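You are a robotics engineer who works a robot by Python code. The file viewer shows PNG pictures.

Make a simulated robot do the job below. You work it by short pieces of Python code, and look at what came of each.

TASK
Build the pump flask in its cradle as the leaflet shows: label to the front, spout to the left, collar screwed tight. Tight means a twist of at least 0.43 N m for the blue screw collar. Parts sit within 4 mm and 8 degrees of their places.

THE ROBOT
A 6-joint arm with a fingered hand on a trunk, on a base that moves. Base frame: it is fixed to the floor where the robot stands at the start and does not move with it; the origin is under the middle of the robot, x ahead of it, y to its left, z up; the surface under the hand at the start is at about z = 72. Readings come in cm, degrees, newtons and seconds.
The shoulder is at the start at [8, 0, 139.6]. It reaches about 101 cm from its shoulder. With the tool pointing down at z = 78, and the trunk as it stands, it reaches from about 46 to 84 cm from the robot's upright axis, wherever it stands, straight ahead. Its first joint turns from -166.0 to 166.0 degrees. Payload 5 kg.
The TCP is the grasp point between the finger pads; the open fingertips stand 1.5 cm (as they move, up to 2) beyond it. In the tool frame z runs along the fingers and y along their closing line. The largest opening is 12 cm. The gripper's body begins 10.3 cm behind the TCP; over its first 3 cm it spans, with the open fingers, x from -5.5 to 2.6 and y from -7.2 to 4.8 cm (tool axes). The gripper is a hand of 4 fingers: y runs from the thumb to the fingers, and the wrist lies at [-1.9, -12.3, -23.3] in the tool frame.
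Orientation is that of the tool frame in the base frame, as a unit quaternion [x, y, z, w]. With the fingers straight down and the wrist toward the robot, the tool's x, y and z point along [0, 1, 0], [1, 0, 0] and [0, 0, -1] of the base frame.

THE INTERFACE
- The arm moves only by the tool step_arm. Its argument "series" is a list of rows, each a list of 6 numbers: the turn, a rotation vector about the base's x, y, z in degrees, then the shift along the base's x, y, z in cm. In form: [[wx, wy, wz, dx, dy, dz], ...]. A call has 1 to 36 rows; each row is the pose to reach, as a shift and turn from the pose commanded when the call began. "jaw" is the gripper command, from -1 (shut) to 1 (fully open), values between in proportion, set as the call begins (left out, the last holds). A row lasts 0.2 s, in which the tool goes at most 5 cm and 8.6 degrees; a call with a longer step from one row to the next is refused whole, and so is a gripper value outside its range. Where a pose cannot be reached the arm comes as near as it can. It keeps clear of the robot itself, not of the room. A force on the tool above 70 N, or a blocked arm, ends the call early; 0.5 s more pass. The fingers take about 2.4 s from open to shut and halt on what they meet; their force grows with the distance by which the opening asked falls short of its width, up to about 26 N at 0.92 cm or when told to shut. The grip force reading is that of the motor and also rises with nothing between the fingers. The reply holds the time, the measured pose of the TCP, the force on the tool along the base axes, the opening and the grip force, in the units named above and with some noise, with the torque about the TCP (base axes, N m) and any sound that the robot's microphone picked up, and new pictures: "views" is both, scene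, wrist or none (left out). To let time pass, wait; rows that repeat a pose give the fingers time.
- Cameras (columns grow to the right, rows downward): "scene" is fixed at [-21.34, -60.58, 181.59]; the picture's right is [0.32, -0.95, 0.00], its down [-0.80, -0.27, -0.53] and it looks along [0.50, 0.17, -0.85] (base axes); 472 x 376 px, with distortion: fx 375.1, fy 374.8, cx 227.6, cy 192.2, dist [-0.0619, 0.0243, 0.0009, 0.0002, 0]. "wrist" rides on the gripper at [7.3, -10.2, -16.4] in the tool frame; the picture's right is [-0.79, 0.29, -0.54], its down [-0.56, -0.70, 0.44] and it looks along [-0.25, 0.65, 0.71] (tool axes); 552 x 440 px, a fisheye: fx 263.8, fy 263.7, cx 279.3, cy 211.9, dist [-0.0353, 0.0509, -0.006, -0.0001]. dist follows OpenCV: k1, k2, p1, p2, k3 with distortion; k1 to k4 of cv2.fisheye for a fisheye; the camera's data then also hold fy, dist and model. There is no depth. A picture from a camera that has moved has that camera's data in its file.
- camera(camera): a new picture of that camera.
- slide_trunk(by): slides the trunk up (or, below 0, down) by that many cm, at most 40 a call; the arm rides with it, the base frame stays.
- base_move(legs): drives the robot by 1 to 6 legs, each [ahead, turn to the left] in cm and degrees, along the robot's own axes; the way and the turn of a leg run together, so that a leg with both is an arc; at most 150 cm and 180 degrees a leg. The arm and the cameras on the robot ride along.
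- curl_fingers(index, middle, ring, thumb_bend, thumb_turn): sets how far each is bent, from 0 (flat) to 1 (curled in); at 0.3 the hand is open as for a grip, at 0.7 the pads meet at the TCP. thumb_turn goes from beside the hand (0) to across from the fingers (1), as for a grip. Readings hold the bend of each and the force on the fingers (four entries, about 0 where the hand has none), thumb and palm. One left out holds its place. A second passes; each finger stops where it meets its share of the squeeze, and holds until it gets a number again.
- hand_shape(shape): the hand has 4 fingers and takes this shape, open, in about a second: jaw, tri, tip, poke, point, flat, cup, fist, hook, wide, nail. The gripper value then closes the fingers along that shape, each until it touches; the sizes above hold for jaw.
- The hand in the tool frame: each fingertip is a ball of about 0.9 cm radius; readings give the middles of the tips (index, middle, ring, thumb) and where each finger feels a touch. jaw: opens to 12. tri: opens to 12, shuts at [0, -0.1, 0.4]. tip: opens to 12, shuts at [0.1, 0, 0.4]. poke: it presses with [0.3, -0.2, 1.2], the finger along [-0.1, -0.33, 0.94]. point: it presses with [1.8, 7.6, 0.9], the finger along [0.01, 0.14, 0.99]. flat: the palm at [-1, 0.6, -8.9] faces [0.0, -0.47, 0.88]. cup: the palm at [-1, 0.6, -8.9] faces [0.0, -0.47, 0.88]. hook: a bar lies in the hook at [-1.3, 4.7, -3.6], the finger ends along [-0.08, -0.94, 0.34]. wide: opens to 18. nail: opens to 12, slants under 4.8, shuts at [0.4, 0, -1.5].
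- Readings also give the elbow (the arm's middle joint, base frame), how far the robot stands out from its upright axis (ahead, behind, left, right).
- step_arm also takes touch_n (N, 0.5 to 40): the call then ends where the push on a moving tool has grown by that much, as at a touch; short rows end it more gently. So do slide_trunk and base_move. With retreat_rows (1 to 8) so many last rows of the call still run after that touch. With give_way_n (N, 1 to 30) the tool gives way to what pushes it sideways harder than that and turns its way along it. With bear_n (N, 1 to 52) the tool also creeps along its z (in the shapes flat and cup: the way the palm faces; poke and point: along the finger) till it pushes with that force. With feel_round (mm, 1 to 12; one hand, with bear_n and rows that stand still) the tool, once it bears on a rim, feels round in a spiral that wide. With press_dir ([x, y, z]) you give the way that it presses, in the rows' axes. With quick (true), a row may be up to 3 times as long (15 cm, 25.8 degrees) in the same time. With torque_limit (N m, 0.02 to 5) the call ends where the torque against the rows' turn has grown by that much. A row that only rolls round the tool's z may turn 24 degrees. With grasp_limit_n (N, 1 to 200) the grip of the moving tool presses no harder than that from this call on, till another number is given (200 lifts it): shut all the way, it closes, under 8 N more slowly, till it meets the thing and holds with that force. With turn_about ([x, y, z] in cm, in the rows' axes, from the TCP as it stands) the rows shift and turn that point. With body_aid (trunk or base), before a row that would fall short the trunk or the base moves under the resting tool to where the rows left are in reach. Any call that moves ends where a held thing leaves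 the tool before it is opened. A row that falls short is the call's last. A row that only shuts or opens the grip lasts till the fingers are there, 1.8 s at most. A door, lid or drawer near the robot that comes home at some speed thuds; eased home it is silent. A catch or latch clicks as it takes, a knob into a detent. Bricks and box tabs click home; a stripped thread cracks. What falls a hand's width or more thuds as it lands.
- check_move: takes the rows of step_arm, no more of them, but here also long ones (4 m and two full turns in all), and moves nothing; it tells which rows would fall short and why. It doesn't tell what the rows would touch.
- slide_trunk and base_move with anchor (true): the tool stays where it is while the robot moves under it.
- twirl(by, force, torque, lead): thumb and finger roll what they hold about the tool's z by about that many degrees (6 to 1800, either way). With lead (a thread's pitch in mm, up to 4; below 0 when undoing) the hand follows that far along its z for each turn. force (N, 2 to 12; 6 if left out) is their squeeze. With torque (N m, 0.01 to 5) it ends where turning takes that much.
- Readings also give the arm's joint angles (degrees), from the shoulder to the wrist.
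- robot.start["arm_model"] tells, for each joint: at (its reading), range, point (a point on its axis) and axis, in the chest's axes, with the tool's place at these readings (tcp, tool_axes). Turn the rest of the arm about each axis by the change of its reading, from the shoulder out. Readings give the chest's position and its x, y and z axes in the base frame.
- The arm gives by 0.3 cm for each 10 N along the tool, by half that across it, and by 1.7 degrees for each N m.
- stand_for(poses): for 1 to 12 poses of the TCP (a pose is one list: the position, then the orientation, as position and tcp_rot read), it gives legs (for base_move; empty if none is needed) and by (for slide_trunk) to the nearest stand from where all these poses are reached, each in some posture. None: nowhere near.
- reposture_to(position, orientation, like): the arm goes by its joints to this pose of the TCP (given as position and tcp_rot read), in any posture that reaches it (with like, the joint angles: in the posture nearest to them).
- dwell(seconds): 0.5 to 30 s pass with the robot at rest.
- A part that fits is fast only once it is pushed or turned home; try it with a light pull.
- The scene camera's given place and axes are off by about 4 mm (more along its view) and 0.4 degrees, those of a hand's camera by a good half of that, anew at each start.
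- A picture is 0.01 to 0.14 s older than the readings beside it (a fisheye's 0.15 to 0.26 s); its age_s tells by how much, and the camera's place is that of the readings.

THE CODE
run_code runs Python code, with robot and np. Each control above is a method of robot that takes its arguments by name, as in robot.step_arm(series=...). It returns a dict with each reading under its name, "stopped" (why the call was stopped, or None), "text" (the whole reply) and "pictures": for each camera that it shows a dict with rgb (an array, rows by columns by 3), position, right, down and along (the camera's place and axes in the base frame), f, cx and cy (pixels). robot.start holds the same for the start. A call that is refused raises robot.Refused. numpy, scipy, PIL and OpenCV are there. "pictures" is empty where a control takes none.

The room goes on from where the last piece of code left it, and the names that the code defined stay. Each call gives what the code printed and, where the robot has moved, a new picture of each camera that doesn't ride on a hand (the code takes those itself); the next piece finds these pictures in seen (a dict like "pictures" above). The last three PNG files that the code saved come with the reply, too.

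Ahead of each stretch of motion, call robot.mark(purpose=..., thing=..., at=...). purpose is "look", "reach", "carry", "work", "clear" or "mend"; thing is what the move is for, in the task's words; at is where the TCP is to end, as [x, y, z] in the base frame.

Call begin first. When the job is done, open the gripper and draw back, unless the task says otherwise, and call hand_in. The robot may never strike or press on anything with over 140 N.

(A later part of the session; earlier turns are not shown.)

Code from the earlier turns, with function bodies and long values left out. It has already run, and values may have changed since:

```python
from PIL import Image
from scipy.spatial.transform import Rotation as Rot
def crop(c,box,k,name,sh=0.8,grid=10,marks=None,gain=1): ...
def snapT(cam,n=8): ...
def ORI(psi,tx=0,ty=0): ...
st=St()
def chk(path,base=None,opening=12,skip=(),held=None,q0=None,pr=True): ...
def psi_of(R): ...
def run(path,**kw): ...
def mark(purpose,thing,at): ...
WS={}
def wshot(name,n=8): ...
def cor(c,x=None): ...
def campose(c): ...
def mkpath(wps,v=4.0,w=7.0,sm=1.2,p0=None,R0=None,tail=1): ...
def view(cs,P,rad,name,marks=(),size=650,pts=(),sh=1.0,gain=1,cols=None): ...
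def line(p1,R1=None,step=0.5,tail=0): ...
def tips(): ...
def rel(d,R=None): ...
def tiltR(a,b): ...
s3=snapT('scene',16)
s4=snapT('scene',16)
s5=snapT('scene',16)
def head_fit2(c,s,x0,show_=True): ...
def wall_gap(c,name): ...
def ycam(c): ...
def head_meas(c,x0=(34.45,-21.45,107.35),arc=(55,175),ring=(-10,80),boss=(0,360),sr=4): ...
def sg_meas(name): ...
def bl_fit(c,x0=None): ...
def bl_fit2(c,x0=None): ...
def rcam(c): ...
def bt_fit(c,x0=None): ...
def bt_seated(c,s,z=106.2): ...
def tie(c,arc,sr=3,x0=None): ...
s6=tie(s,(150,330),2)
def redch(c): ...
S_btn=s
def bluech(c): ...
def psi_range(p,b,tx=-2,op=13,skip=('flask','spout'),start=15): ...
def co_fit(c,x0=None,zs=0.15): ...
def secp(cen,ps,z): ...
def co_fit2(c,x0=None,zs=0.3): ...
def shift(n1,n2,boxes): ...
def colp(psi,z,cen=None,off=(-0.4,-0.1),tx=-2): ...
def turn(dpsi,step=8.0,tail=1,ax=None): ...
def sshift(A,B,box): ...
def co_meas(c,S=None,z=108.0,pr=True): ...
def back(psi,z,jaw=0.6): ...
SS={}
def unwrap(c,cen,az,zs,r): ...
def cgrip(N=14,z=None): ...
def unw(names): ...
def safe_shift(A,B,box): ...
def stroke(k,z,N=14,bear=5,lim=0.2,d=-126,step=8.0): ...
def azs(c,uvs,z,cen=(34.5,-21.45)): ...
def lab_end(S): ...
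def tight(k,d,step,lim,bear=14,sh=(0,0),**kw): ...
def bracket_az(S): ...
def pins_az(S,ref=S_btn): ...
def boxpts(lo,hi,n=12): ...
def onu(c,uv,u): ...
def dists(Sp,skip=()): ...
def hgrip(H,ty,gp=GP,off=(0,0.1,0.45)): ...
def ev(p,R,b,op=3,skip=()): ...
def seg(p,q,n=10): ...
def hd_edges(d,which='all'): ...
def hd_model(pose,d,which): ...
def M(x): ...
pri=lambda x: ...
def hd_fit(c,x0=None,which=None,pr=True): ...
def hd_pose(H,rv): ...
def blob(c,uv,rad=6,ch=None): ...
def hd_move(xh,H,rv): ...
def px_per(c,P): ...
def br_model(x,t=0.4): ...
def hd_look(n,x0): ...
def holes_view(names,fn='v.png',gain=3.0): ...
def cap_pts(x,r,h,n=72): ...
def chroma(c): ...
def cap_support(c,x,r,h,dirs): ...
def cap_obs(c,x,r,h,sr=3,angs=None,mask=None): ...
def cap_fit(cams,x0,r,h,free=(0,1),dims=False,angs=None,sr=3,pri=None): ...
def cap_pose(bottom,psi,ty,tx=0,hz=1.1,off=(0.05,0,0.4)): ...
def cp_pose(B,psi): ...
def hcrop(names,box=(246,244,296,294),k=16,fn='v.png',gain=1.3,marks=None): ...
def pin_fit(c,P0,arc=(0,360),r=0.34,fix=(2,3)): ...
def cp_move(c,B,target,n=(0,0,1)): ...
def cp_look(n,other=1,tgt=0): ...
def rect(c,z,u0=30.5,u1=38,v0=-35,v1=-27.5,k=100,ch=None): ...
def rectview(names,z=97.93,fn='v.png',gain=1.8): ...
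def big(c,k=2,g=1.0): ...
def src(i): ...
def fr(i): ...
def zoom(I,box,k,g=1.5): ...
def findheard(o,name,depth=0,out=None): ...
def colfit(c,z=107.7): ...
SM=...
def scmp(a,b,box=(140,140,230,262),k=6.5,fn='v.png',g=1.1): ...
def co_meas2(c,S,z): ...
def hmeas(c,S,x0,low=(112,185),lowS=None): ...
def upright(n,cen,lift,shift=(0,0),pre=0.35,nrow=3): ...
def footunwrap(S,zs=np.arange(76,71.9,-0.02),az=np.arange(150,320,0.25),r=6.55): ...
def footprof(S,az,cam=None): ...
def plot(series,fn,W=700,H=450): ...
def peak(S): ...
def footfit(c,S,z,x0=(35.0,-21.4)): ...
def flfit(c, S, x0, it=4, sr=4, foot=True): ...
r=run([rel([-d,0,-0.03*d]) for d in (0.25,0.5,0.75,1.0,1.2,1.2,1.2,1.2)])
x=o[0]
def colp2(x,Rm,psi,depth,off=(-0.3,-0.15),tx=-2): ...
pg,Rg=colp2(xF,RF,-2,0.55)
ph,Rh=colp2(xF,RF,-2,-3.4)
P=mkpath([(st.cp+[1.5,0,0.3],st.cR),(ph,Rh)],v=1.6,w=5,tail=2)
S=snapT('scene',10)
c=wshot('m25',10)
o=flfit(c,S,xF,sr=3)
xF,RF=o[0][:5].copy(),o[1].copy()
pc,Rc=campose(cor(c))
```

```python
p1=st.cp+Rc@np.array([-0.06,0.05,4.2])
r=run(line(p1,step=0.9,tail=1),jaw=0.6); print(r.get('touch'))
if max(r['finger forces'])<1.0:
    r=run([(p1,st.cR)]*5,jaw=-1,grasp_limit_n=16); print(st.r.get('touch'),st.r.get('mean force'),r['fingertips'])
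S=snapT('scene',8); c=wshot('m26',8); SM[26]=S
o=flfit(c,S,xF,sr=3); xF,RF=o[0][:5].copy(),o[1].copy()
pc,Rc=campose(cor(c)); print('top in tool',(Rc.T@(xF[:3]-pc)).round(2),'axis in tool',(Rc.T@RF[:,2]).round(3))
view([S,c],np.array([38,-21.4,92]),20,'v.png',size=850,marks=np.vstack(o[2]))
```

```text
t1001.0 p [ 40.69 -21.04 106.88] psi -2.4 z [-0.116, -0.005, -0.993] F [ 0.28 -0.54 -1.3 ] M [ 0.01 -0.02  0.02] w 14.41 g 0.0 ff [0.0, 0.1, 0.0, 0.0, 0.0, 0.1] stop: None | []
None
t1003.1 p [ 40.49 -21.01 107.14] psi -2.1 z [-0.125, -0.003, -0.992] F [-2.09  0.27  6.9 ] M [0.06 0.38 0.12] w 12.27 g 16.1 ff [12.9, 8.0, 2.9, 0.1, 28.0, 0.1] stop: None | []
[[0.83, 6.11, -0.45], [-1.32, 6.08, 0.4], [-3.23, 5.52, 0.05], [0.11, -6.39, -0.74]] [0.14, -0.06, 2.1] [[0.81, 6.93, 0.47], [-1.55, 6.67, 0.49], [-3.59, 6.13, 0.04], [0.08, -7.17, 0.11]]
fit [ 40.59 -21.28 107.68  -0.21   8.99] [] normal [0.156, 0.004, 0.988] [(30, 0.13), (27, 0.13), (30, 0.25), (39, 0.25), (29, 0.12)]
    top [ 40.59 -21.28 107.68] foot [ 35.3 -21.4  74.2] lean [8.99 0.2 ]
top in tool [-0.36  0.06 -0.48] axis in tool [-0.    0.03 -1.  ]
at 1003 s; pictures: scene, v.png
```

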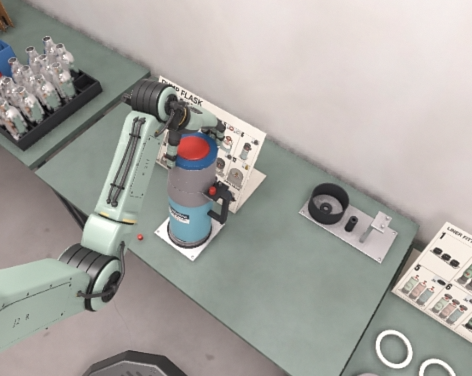

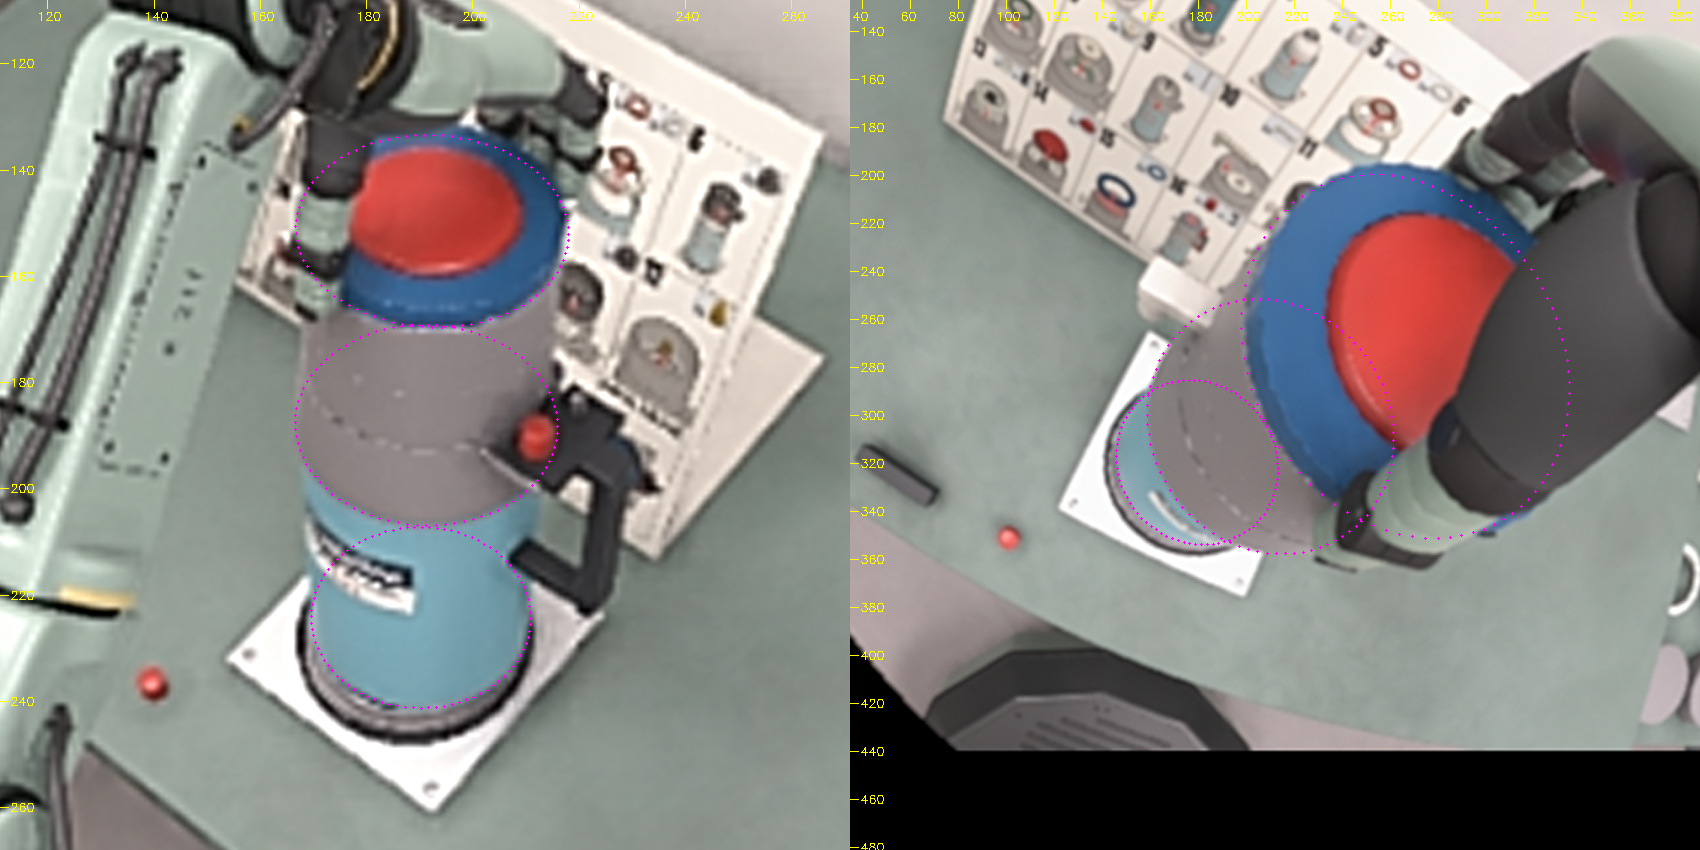

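```python
pc25,Rc25=campose(cor(WS['m25'])); dfree=pc25-WS['m25']['cp']; dRf=Rc25@WS['m25']['cR'].T
print('free offset',dfree.round(2),np.degrees(Rot.from_matrix(dRf).as_rotvec()).round(2))
footA=xF[:3]-33.9*RF[:,2]; t_in=RF.T@(pc-footA); R_in=RF.T@Rc
def cmd_for(foot,lean,sag,leanv=0.12):
    Rf=tiltR(-leanv,lean); return np.array(foot)+Rf@t_in-dfree+[0,0,sag], dRf.T@Rf@R_in
def seq(wps):
    P=[]
    for (a,b,n) in wps:
        for i in range(1,n+1):
            t=i/n; w=np.array(a)*(1-t)+np.array(b)*t; P.append(cmd_for(w[:3],w[3],w[4]))
    return P
pA,RA=cmd_for(footA,xF[4],0); print('A',pA.round(2),st.cp.round(2),np.degrees(Rot.from_matrix(RA@st.cR.T).as_rotvec()).round(2))
A=[*footA,xF[4],0.0]; B=[35.05,-21.40,74.95,7.6,0.6]; Cc=[34.3,-21.42,74.95,6.5,0.65]; D=[34.35,-21.42,74.45,3.4,0.65]; E_=[34.5,-21.42,73.85,0.5,0.45]; F_=[34.62,-21.42,73.83,0.0,-0.05]
P1=seq([(A,B,3),(B,Cc,3)]); P1.append(P1[-1]); P2=seq([(Cc,D,4),(D,E_,4),(E_,F_,2)]); P2.append(P2[-1])
oo=chk(P1+P2,opening=13,skip=('flask','dome'))
for p,R in P1+P2: print(p.round(2),R[:,2].round(3))
```

```text
free offset [-0.12  0.2   0.19] [-0.11 -0.05 -0.35]
A [ 40.61 -21.17 107.02] [ 40.61 -20.98 106.89] [0.09 0.33 0.36]
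rows 18 bad [] col 6.9 maxdq 1.5 qend [-20.  13.   0. 111. -13. -87.  17.] 
   [(('hand', 'spout'), (9.2, 0)), (('hand', 'bracket'), (10.3, 16)), (('hand', 'grip'), (12.7, 17)), (('hand', 'leaflet'), (15.7, 0)), (('arm', 'bracket'), (24.8, 0))]
[ 40.26 -21.17 107.51] [-0.12 -0.   -0.99]
[ 39.91 -21.17 108.  ] [-0.11 -0.   -0.99]
[ 39.56 -21.17 108.49] [-0.1  -0.   -0.99]
[ 39.1  -21.18 108.53] [-0.1  -0.   -0.99]
[ 38.64 -21.18 108.58] [-0.09 -0.   -1.  ]
[ 38.18 -21.19 108.62] [-0.08 -0.   -1.  ]
[ 38.18 -21.19 108.62] [-0.08 -0.   -1.  ]
[ 37.74 -21.19 108.54] [-0.07 -0.   -1.  ]
[ 37.3  -21.19 108.46] [-0.06 -0.   -1.  ]
[ 36.87 -21.19 108.37] [-0.04 -0.   -1.  ]
[ 36.43 -21.19 108.27] [-0.03 -0.   -1.  ]
[ 36.04 -21.19 108.09] [-0.02 -0.   -1.  ]
[ 35.66 -21.19 107.91] [-0. -0. -1.]
[ 35.27 -21.19 107.72] [ 0.01 -0.   -1.  ]
[ 34.89 -21.19 107.53] [ 0.02 -0.   -1.  ]
[ 34.8  -21.19 107.27] [ 0.03 -0.   -1.  ]
[ 34.71 -21.19 107.01] [ 0.03 -0.   -1.  ]
[ 34.71 -21.19 107.01] [ 0.03 -0.   -1.  ]
at 1003 s; pictures: none, as the robot has not moved
```

```python
dfree[1]=0.06
P1=seq([(A,B,3),(B,Cc,3)]); P1.append(P1[-1]); P2=seq([(Cc,D,4),(D,E_,4),(E_,F_,2)]); P2.append(P2[-1])
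r=run(P1); print(r.get('touch'))
S=snapT('scene',2); SM[27]=S; wshot('m27',1)
r=run(P2,touch_n=13); print(r.get('touch'))
S=snapT('scene',8); c=wshot('m28',6); SM[28]=S
flfit(WS['m27'],SM[27],[38.2,-21.4,108.5,0,6.3],sr=5)
o=flfit(c,S,[st.p[0]-0.15,-21.4,107.8,0,(st.p[0]-34.75)/0.6],sr=5); print('label',lab_end(S))
scmp(SM[15],SM[28])
ims=[crop(x,(163,222,215,252),11,None,sh=1.0,grid=10,gain=1.2) for x in (SM[15],SM[27],SM[28])]
Image.fromarray(np.hstack(ims)).save('a.png')
```

```text
t1005.0 p [ 38.21 -21.19 108.56] psi -1.6 z [-0.082, -0.006, -0.997] F [ 0.09 -0.29 -7.7 ] M [ 0.09 -0.14  0.01] w 11.16 g 16.1 ff [15.7, 8.1, 1.9, 0.0, 23.8, 0.0] stop: None | []
[[0.72, 5.83, -0.38], [-1.32, 5.99, 0.52], [-3.33, 5.38, -0.06], [-0.02, -6.7, -0.57]]
t1007.6 p [ 34.81 -20.94 108.17] psi -1.4 z [0.032, -0.007, -0.999] F [-0.38  0.51 -2.9 ] M [ 0.06 -0.18 -0.01] w 12.28 g 16.4 ff [14.5, 6.9, 1.4, 0.1, 21.9, 0.0] stop: stopped in row 10: the force on the tool changed by as much as was asked; the commanded pose now lies on the row's line, as far along as the tool got | []
[[0.76, 5.72, -0.41], [-1.35, 5.81, 0.53], [-3.27, 5.3, 0.06], [-0.13, -6.71, -0.62]]
fit [ 37.97 -21.45 109.01   0.63   5.94] [] normal [0.103, -0.011, 0.995] [(30, 0.0), (27, 0.12), (30, 0.25), (39, 0.12), (29, 0.13)]
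    top [ 37.97 -21.45 109.01] foot [ 34.47 -21.08  75.3 ] lean [ 5.94 -0.62]
fit [ 34.63 -21.26 108.56   0.31   0.72] [] normal [0.013, -0.005, 1.0] [(30, 0.12), (27, 0.12), (30, 0.13), (39, 0.13), (29, 0.13)]
    top [ 34.63 -21.26 108.56] foot [ 34.21 -21.08  74.66] lean [ 0.72 -0.31]
label 214.2
at 1008 s; pictures: scene, v.png, a.png
```

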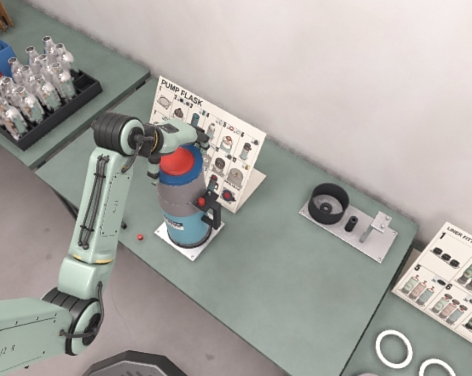

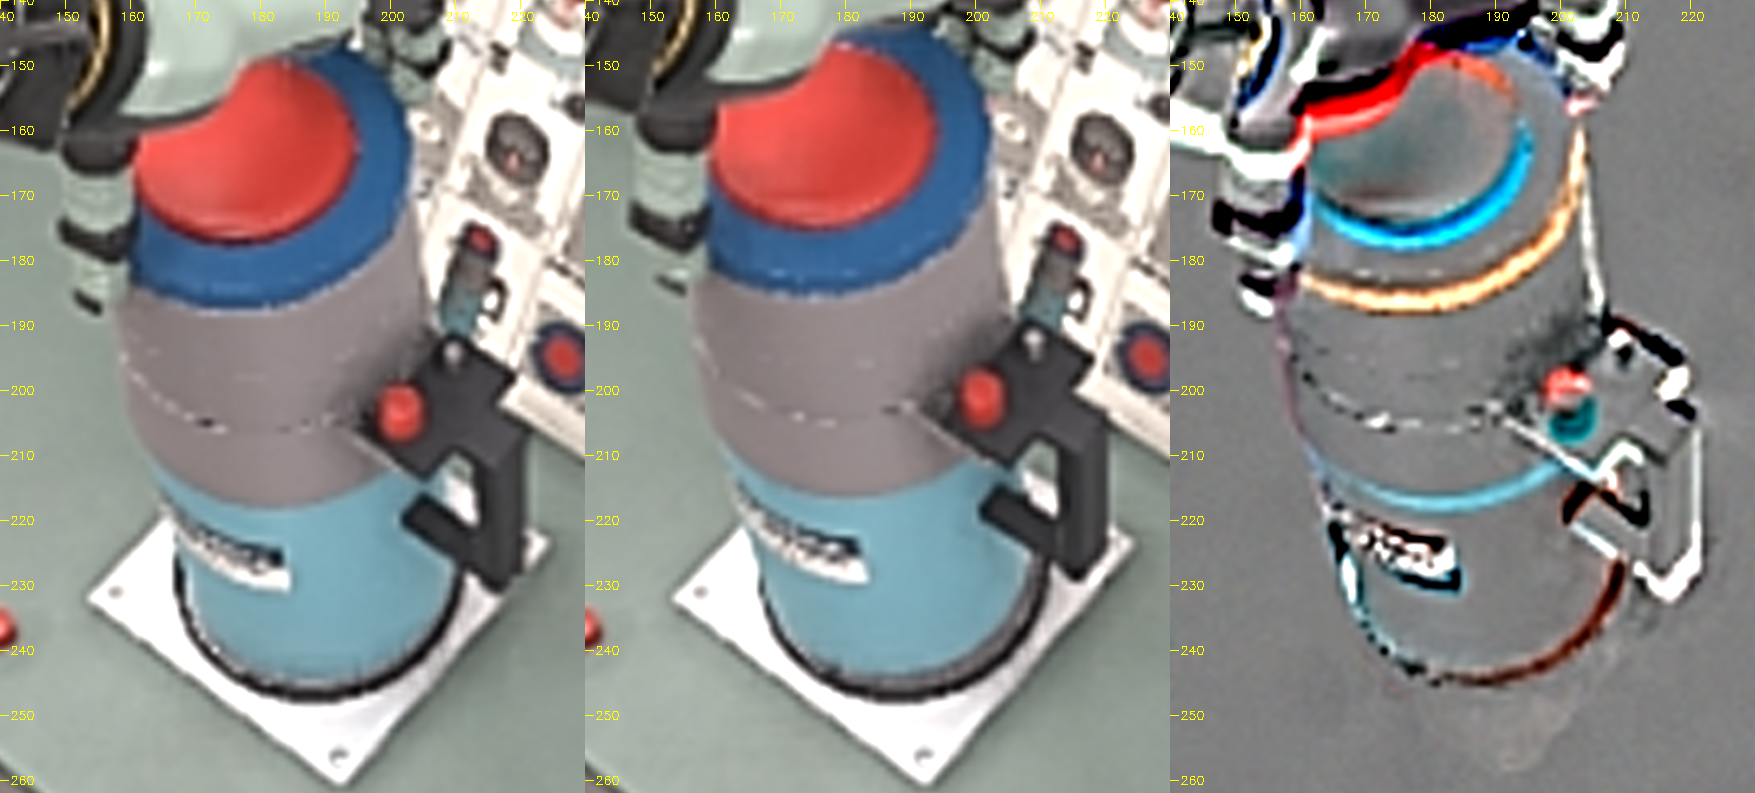

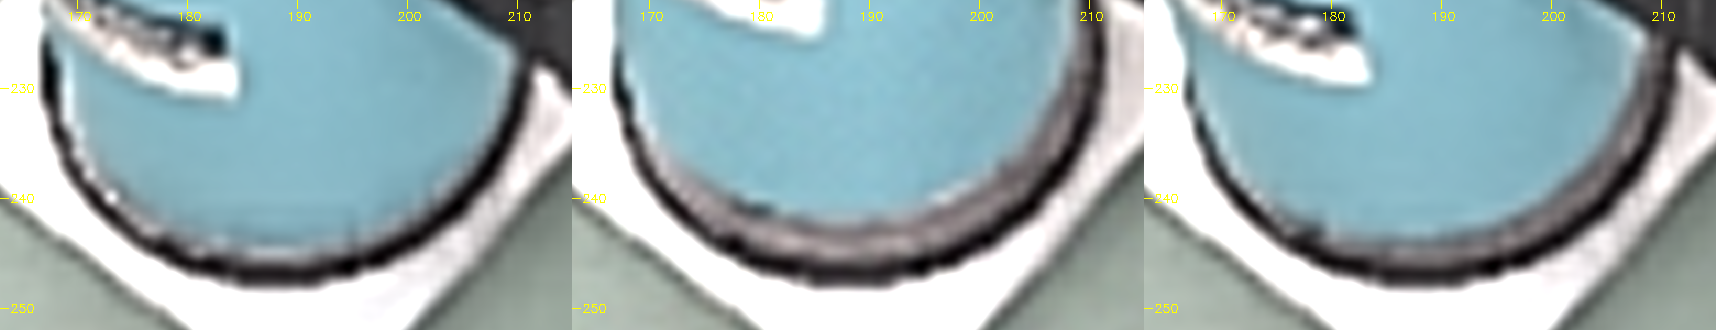

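```python
FB=np.array([34.63,-21.42])
def look(k,x0,n=3):
    S=snapT('scene',n); c=wshot('m%d'%k,n+1); SM[k]=S
    o=flfit(c,S,x0,sr=3,it=3); x=o[0][:5]; return x,o[1],x[:3]-33.9*o[1][:,2]
def centre_cmd(x,Rm,ft,g=1.0):
    # rotate about the collar and shift, so that top and foot come over FB
    rv=np.cross(Rm[:,2],[0,0,1.])*g; Q=Rot.from_rotvec(rv).as_matrix(); top=x[:3]
    return top+Q@(st.cp-top)+np.r_[(FB-top[:2])*g,0],Q@st.cR
r=run([rel([0,0,0.3]),rel([0,0,0.55]),rel([0,0,0.55]),rel([0,0,0.55])]); print(r.get('touch'),r.get('mean force'))
x,Rm,ft=look(29,[34.63,-21.26,108.85,0.3,0.4])
if np.linalg.norm(ft[:2]-FB)>0.13:
    T_=centre_cmd(x,Rm,ft); r=run([T_]*3); print(r.get('touch'),r.get('mean force'))
    x,Rm,ft=look(30,[34.63,-21.4,x[2],0,0])
if np.linalg.norm(ft[:2]-FB)<0.3:
    pe,Re=centre_cmd(x,Rm,ft,0.8)
    r=run([(pe-[0,0,d],Re) for d in (0.1,0.35,0.6,0.9,1.2,1.5,1.75,1.9,1.9)],touch_n=13); print(r.get('touch'))
    x,Rm,ft=look(31,[34.63,-21.4,st.p[2]+0.4,0,0],n=8); print('label',lab_end(SM[31]))
    scmp(SM[15],SM[31])
```

```text
t1009.2 p [ 35.03 -21.12 108.56] psi -1.5 z [0.031, -0.006, -1.0] F [-0.1  -0.66 -8.3 ] M [ 0.06 -0.05 -0.02] w 12.28 g 15.7 ff [13.5, 6.7, 2.2, 0.0, 21.9, 0.0] stop: None | []
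[[0.62, 5.78, -0.33], [-1.49, 5.8, 0.48], [-3.28, 5.36, 0.08], [-0.11, -6.77, -0.56]] [-0.1, -0.13, -7.34]
fit [ 34.6  -21.59 109.31   0.66   0.86] [] normal [0.015, -0.012, 1.0] [(30, 0.13), (26, 0.12), (30, 0.13), (39, 0.13), (29, 0.13)]
    top [ 34.6  -21.59 109.31] foot [ 34.1  -21.2   75.41] lean [ 0.86 -0.66]
t1009.8 p [ 35.   -20.92 108.51] psi -1.9 z [0.041, -0.018, -0.999] F [ 0.06  0.13 -6.4 ] M [ 0.09 -0.04 -0.01] w 12.28 g 16.1 ff [13.4, 6.6, 2.2, 0.1, 22.1, 0.0] stop: None | []
[[0.73, 5.78, -0.28], [-1.46, 5.77, 0.42], [-3.33, 5.34, 0.18], [-0.11, -6.77, -0.62]] [0.01, -0.01, -7.48]
fit [ 34.48 -21.32 109.29   0.09   0.25] [] normal [0.004, -0.002, 1.0] [(30, 0.12), (26, 0.0), (30, 0.13), (39, 0.12), (29, 0.11)]
    top [ 34.48 -21.32 109.29] foot [ 34.33 -21.27  75.39] lean [ 0.25 -0.09]
at 1010 s; pictures: scene
```

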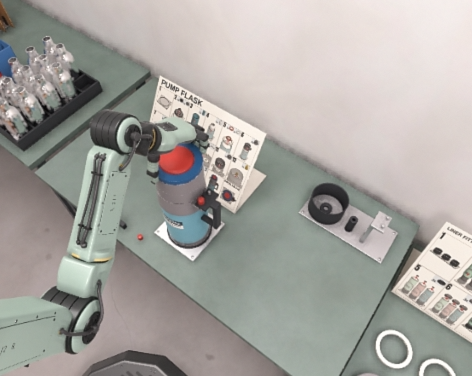

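```python
x,Rm,ft=look(30,[34.55,-21.35,109.25,0,0.2],n=4)
if np.linalg.norm(ft[:2]-FB)<0.6:
    pe,Re=centre_cmd(x,Rm,ft,1.0); print((pe-st.cp).round(2))
    h=ft[2]-73.83
    ds=[0.0,0.2]+list(np.arange(0.45,h+0.5,0.25))+[h+0.55]*2
    r=run([(pe-[0,0,d],Re) for d in ds],touch_n=12); print(r.get('touch'))
    x,Rm,ft=look(31,[34.63,-21.4,st.p[2]+0.45,0,0],n=8); print('label',lab_end(SM[31]))
    scmp(SM[15],SM[31])
```

```text
fit [ 34.48 -21.32 109.28   0.1    0.25] [] normal [0.004, -0.002, 1.0] [(30, 0.11), (26, 0.13), (30, 0.19), (39, 0.01), (29, 0.13)]
    top [ 34.48 -21.32 109.28] foot [ 34.33 -21.27  75.38] lean [ 0.25 -0.1 ]
[ 0.15 -0.1   0.  ]
t1012.2 p [ 35.09 -20.96 107.05] psi -2.0 z [0.054, -0.015, -0.998] F [-0.92 -0.4   4.1 ] M [ 0.07  0.17 -0.05] w 12.17 g 16.3 ff [13.6, 5.8, 1.8, 0.0, 19.9, 0.1] stop: None | []
[[0.66, 5.69, -0.37], [-1.25, 5.72, 0.5], [-3.29, 5.2, -0.03], [-0.01, -6.83, -0.68]]
fit [ 34.71 -21.1  107.35  -0.2    0.11] [] normal [0.002, 0.003, 1.0] [(30, 0.13), (26, 0.24), (30, 0.14), (39, 0.13), (29, 0.14)]
    top [ 34.71 -21.1  107.35] foot [ 34.65 -21.21  73.45] lean [0.11 0.2 ]
label 217.0
at 1012 s; pictures: scene, v.png
```

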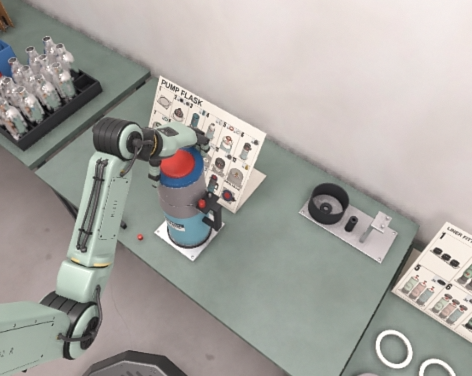

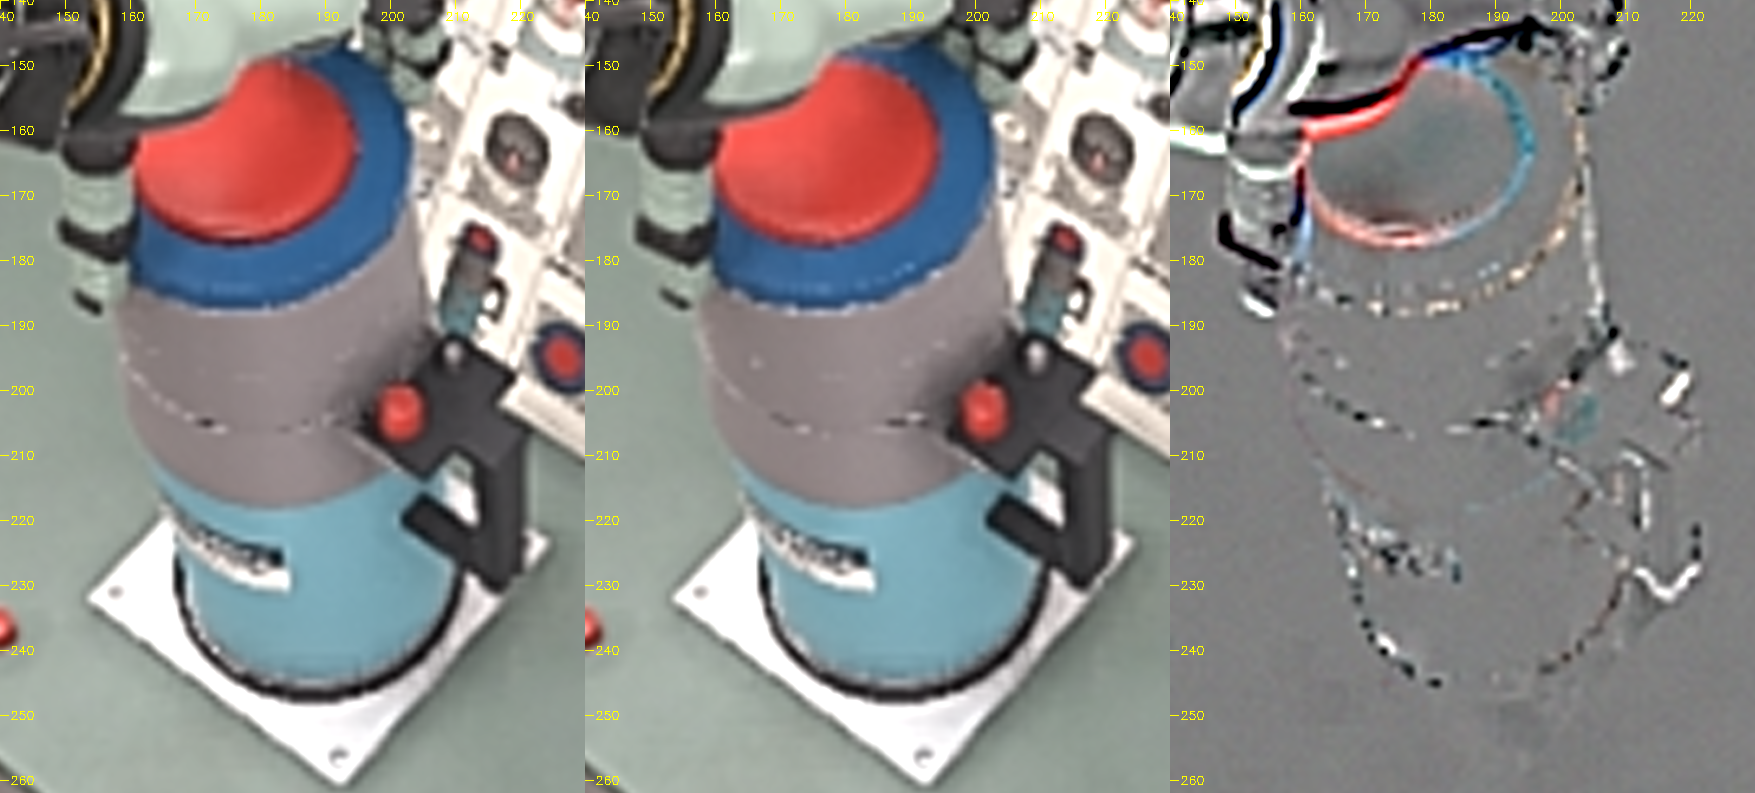

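```python
z1=st.p[2]
r=run([rel([0,0,0])]*12,bear_n=28,press_dir=[0,0,-1]); print('sank',round(z1-st.p[2],2),st.r.get('touch'),st.r.get('mean force'))
x,Rm,ft=look(32,[34.63,-21.35,107.6,0,0],n=8); print('label',lab_end(SM[32]))
scmp(SM[31],SM[32])
```

```text
t1014.8 p [ 35.04 -20.83 106.84] psi -2.0 z [0.055, -0.017, -0.998] F [-1.69 -1.28 20.4 ] M [ 0.    0.35 -0.04] w 12.17 g 15.7 ff [13.1, 5.9, 1.7, 0.0, 21.8, 0.1] stop: None | []
sank 0.21 [[0.78, 5.78, -0.48], [-1.43, 5.85, 0.36], [-3.32, 5.27, 0.01], [0.01, -6.63, -0.92]] [-1.24, -0.33, 18.66]
fit [ 34.64 -21.22 107.64  -0.16   0.05] [] normal [0.001, 0.003, 1.0] [(30, 0.12), (26, 0.13), (30, 0.12), (39, 0.13), (29, 0.12)]
    top [ 34.64 -21.22 107.64] foot [ 34.61 -21.32  73.74] lean [0.05 0.16]
label 217.2
at 1015 s; pictures: scene, v.png
```

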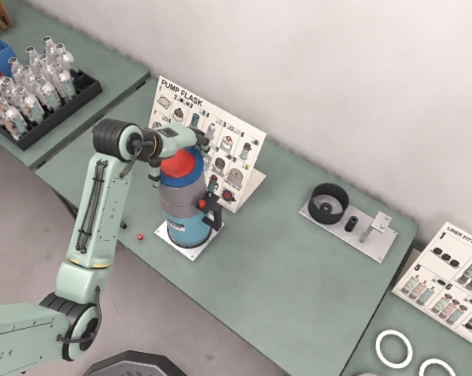

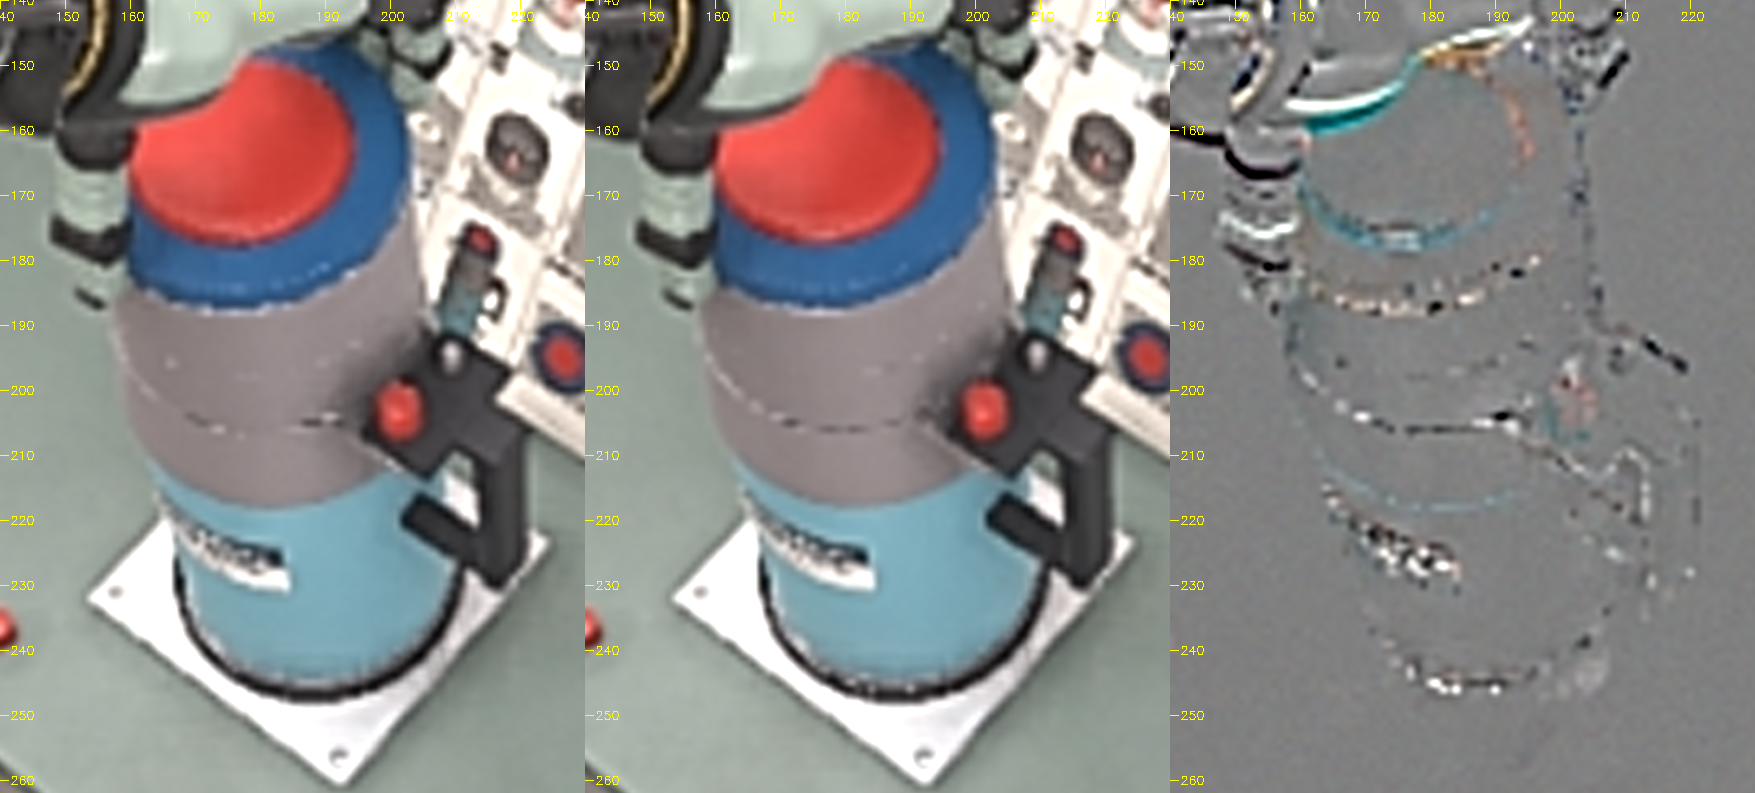

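```python
z1=st.p[2]
r=run([rel([0,0,0])]*2,jaw=-1,grasp_limit_n=24)
p0=st.cp.copy()
r=run([(p0+[-0.04*d,-0.03*d,-d],st.cR) for d in (0.2,0.4,0.6,0.8,1.0,1.15,1.3,1.3,1.3,1.3)]); print('sank',round(z1-st.p[2],2),st.r.get('touch'),st.r.get('mean force'))
x,Rm,ft=look(33,[34.63,-21.35,107.6,0,0],n=6); print('label',lab_end(SM[33]))
for k in (46,47): flfit(WS['co_%d'%k],SS[k],[34.55,-21.45,107.7,0,0],sr=3)
scmp(SM[32],SM[33])
```

```text
t1015.4 p [ 34.92 -21.   106.87] psi -1.9 z [0.052, -0.014, -0.999] F [-2.75 -0.26 19.9 ] M [0.01 0.52 0.04] w 12.04 g 23.8 ff [15.2, 8.3, 2.0, 0.0, 28.5, 0.0] stop: None | []
t1017.5 p [ 34.7  -20.93 106.52] psi -1.6 z [0.059, -0.012, -0.998] F [-7.72 -0.19 39.4 ] M [-0.03  0.59  0.05] w 11.59 g 24.2 ff [19.2, 10.4, 3.2, 0.0, 43.2, 0.0] stop: None | []
sank 0.32 [[0.79, 6.17, -0.68], [-1.39, 6.31, 0.32], [-3.41, 5.69, 0.0], [0.21, -6.16, -1.27]] [-7.7, 2.4, 39.49]
fit [ 34.72 -21.23 107.68  -0.13   0.13] [] normal [0.002, 0.002, 1.0] [(30, 0.11), (27, 0.13), (30, 0.15), (39, 0.13), (29, 0.13)]
    top [ 34.72 -21.23 107.68] foot [ 34.65 -21.31  73.78] lean [0.13 0.13]
label 217.5
fit [ 34.44 -21.57 107.9   -0.12  -0.32] [] normal [-0.006, 0.002, 1.0] [(30, 0.12), (26, 0.12), (28, 0.23), (39, 0.13), (29, 0.13)]
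    top [ 34.44 -21.57 107.9 ] foot [ 34.64 -21.64  74.  ] lean [-0.32  0.12]
fit [ 34.61 -21.44 107.8   -0.02   0.06] [] normal [0.001, 0.0, 1.0] [(30, 0.12), (25, 0.14), (24, 0.28), (39, 0.12), (27, 0.14)]
    top [ 34.61 -21.44 107.8 ] foot [ 34.57 -21.45  73.9 ] lean [0.06 0.02]
at 1018 s; pictures: scene, v.png
```

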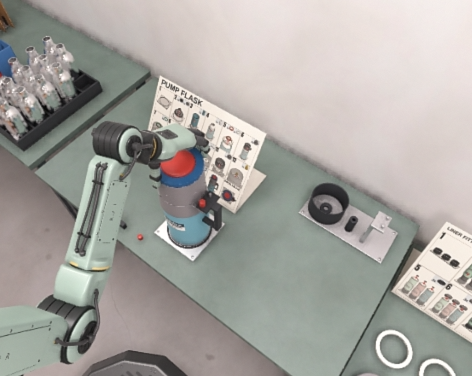

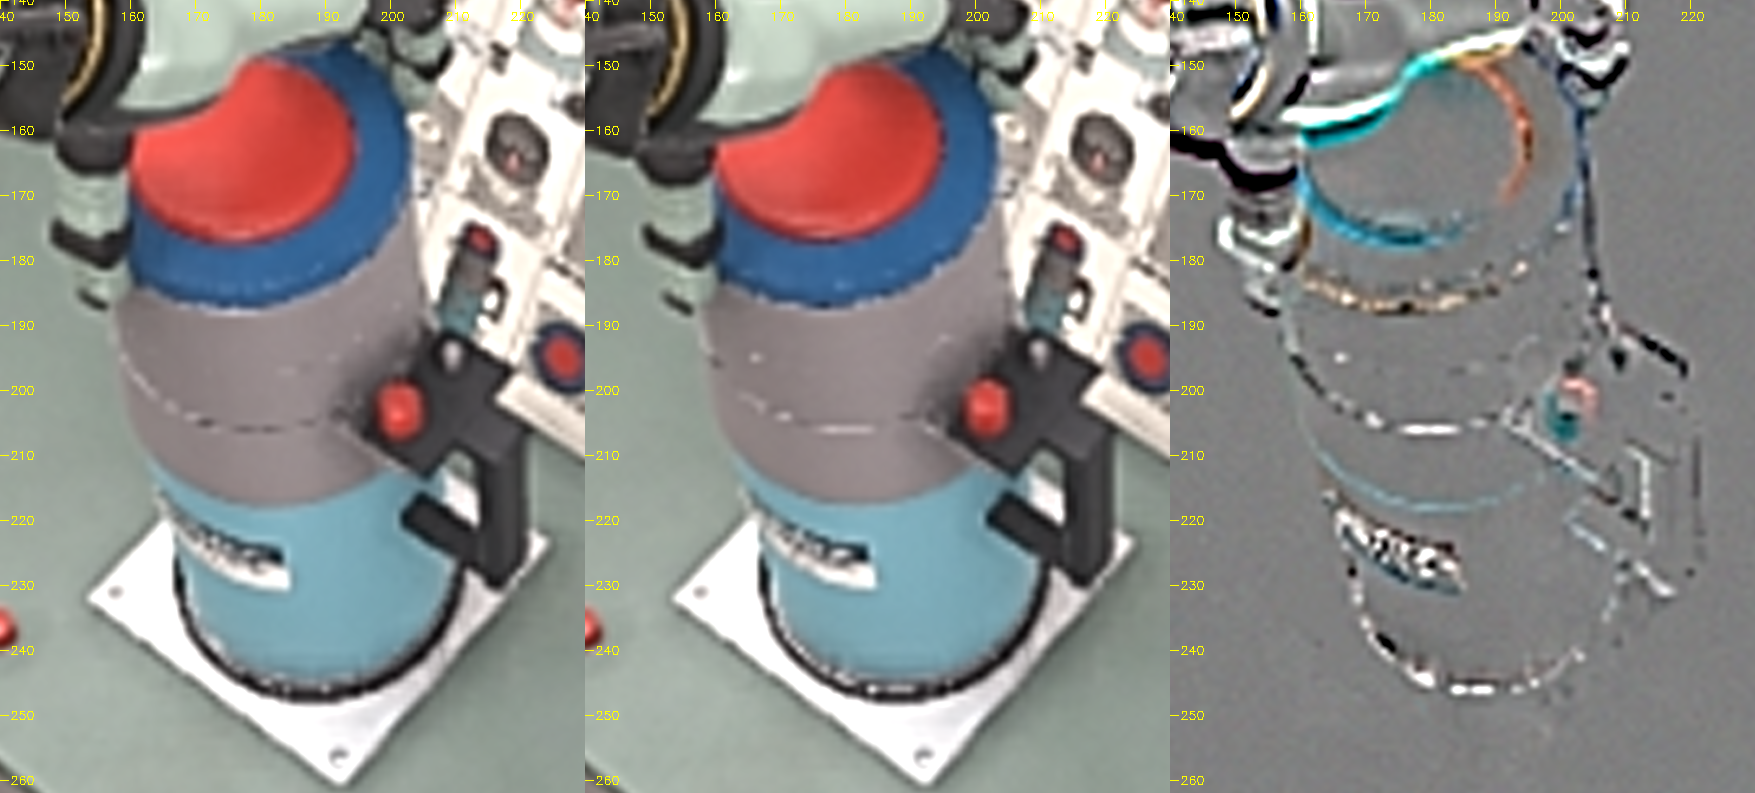

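```python
ser=[];ser2=[]
for az in ((175,200),(200,230),(230,260)):
    L=[];L2=[]
    for nm,S_,col in (('s3',s3,'green'),('s4',s4,'cyan'),('s5 lifted',s5,'lime'),('s6',s6,'grey'),('SM12 lifted',SM[12],'red'),('SM33',SM[33],'black'),('S_btn',S_btn,'orange')):
        rr,I=footprof(S_,az); L.append((nm,rr,I[:,0],col)); L2.append((nm,rr,(I[:,2]-I[:,0])*3+30,col))
    ser.append((str(az),L)); ser2.append((str(az),L2))
plot(ser,'v.png',W=560); a=np.array(Image.open('v.png')); plot(ser2,'v.png',W=560); Image.fromarray(np.vstack([a,np.array(Image.open('v.png'))])).save('v.png')
ims=[crop(cor(WS[n]),(120,250,260,400),4,None,sh=0.8,grid=10,gain=1.1) for n in ('sh_p6','sh_pull','sh_pull2')]
Image.fromarray(np.hstack(ims)).save('w.png')
for n in ('sh_p6','sh_pull','sh_pull2','sh_done'): print(n,WS[n]['p'],WS[n]['cp'],round(psi_of(WS[n]['R']),1))
ims=[crop(x,(150,190,228,255),7,None,sh=1.0,grid=10,gain=1.1) for x in (s3,s4,s5)]
Image.fromarray(np.hstack(ims)).save('a.png')
```

```text
sh_p6 [ 34.12 -21.57 100.66] [ 34.12 -21.57 100.66] 55.9
sh_pull [ 34.12 -21.5  100.87] [ 34.12 -21.57 102.37] 55.8
sh_pull2 [ 34.13 -21.46 101.23] [ 34.12 -21.57 102.77] 55.7
sh_done [ 34.09 -21.42 100.69] [ 34.12 -21.57 102.02] 55.7
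at 1018 s; pictures: v.png, w.png, a.png
```

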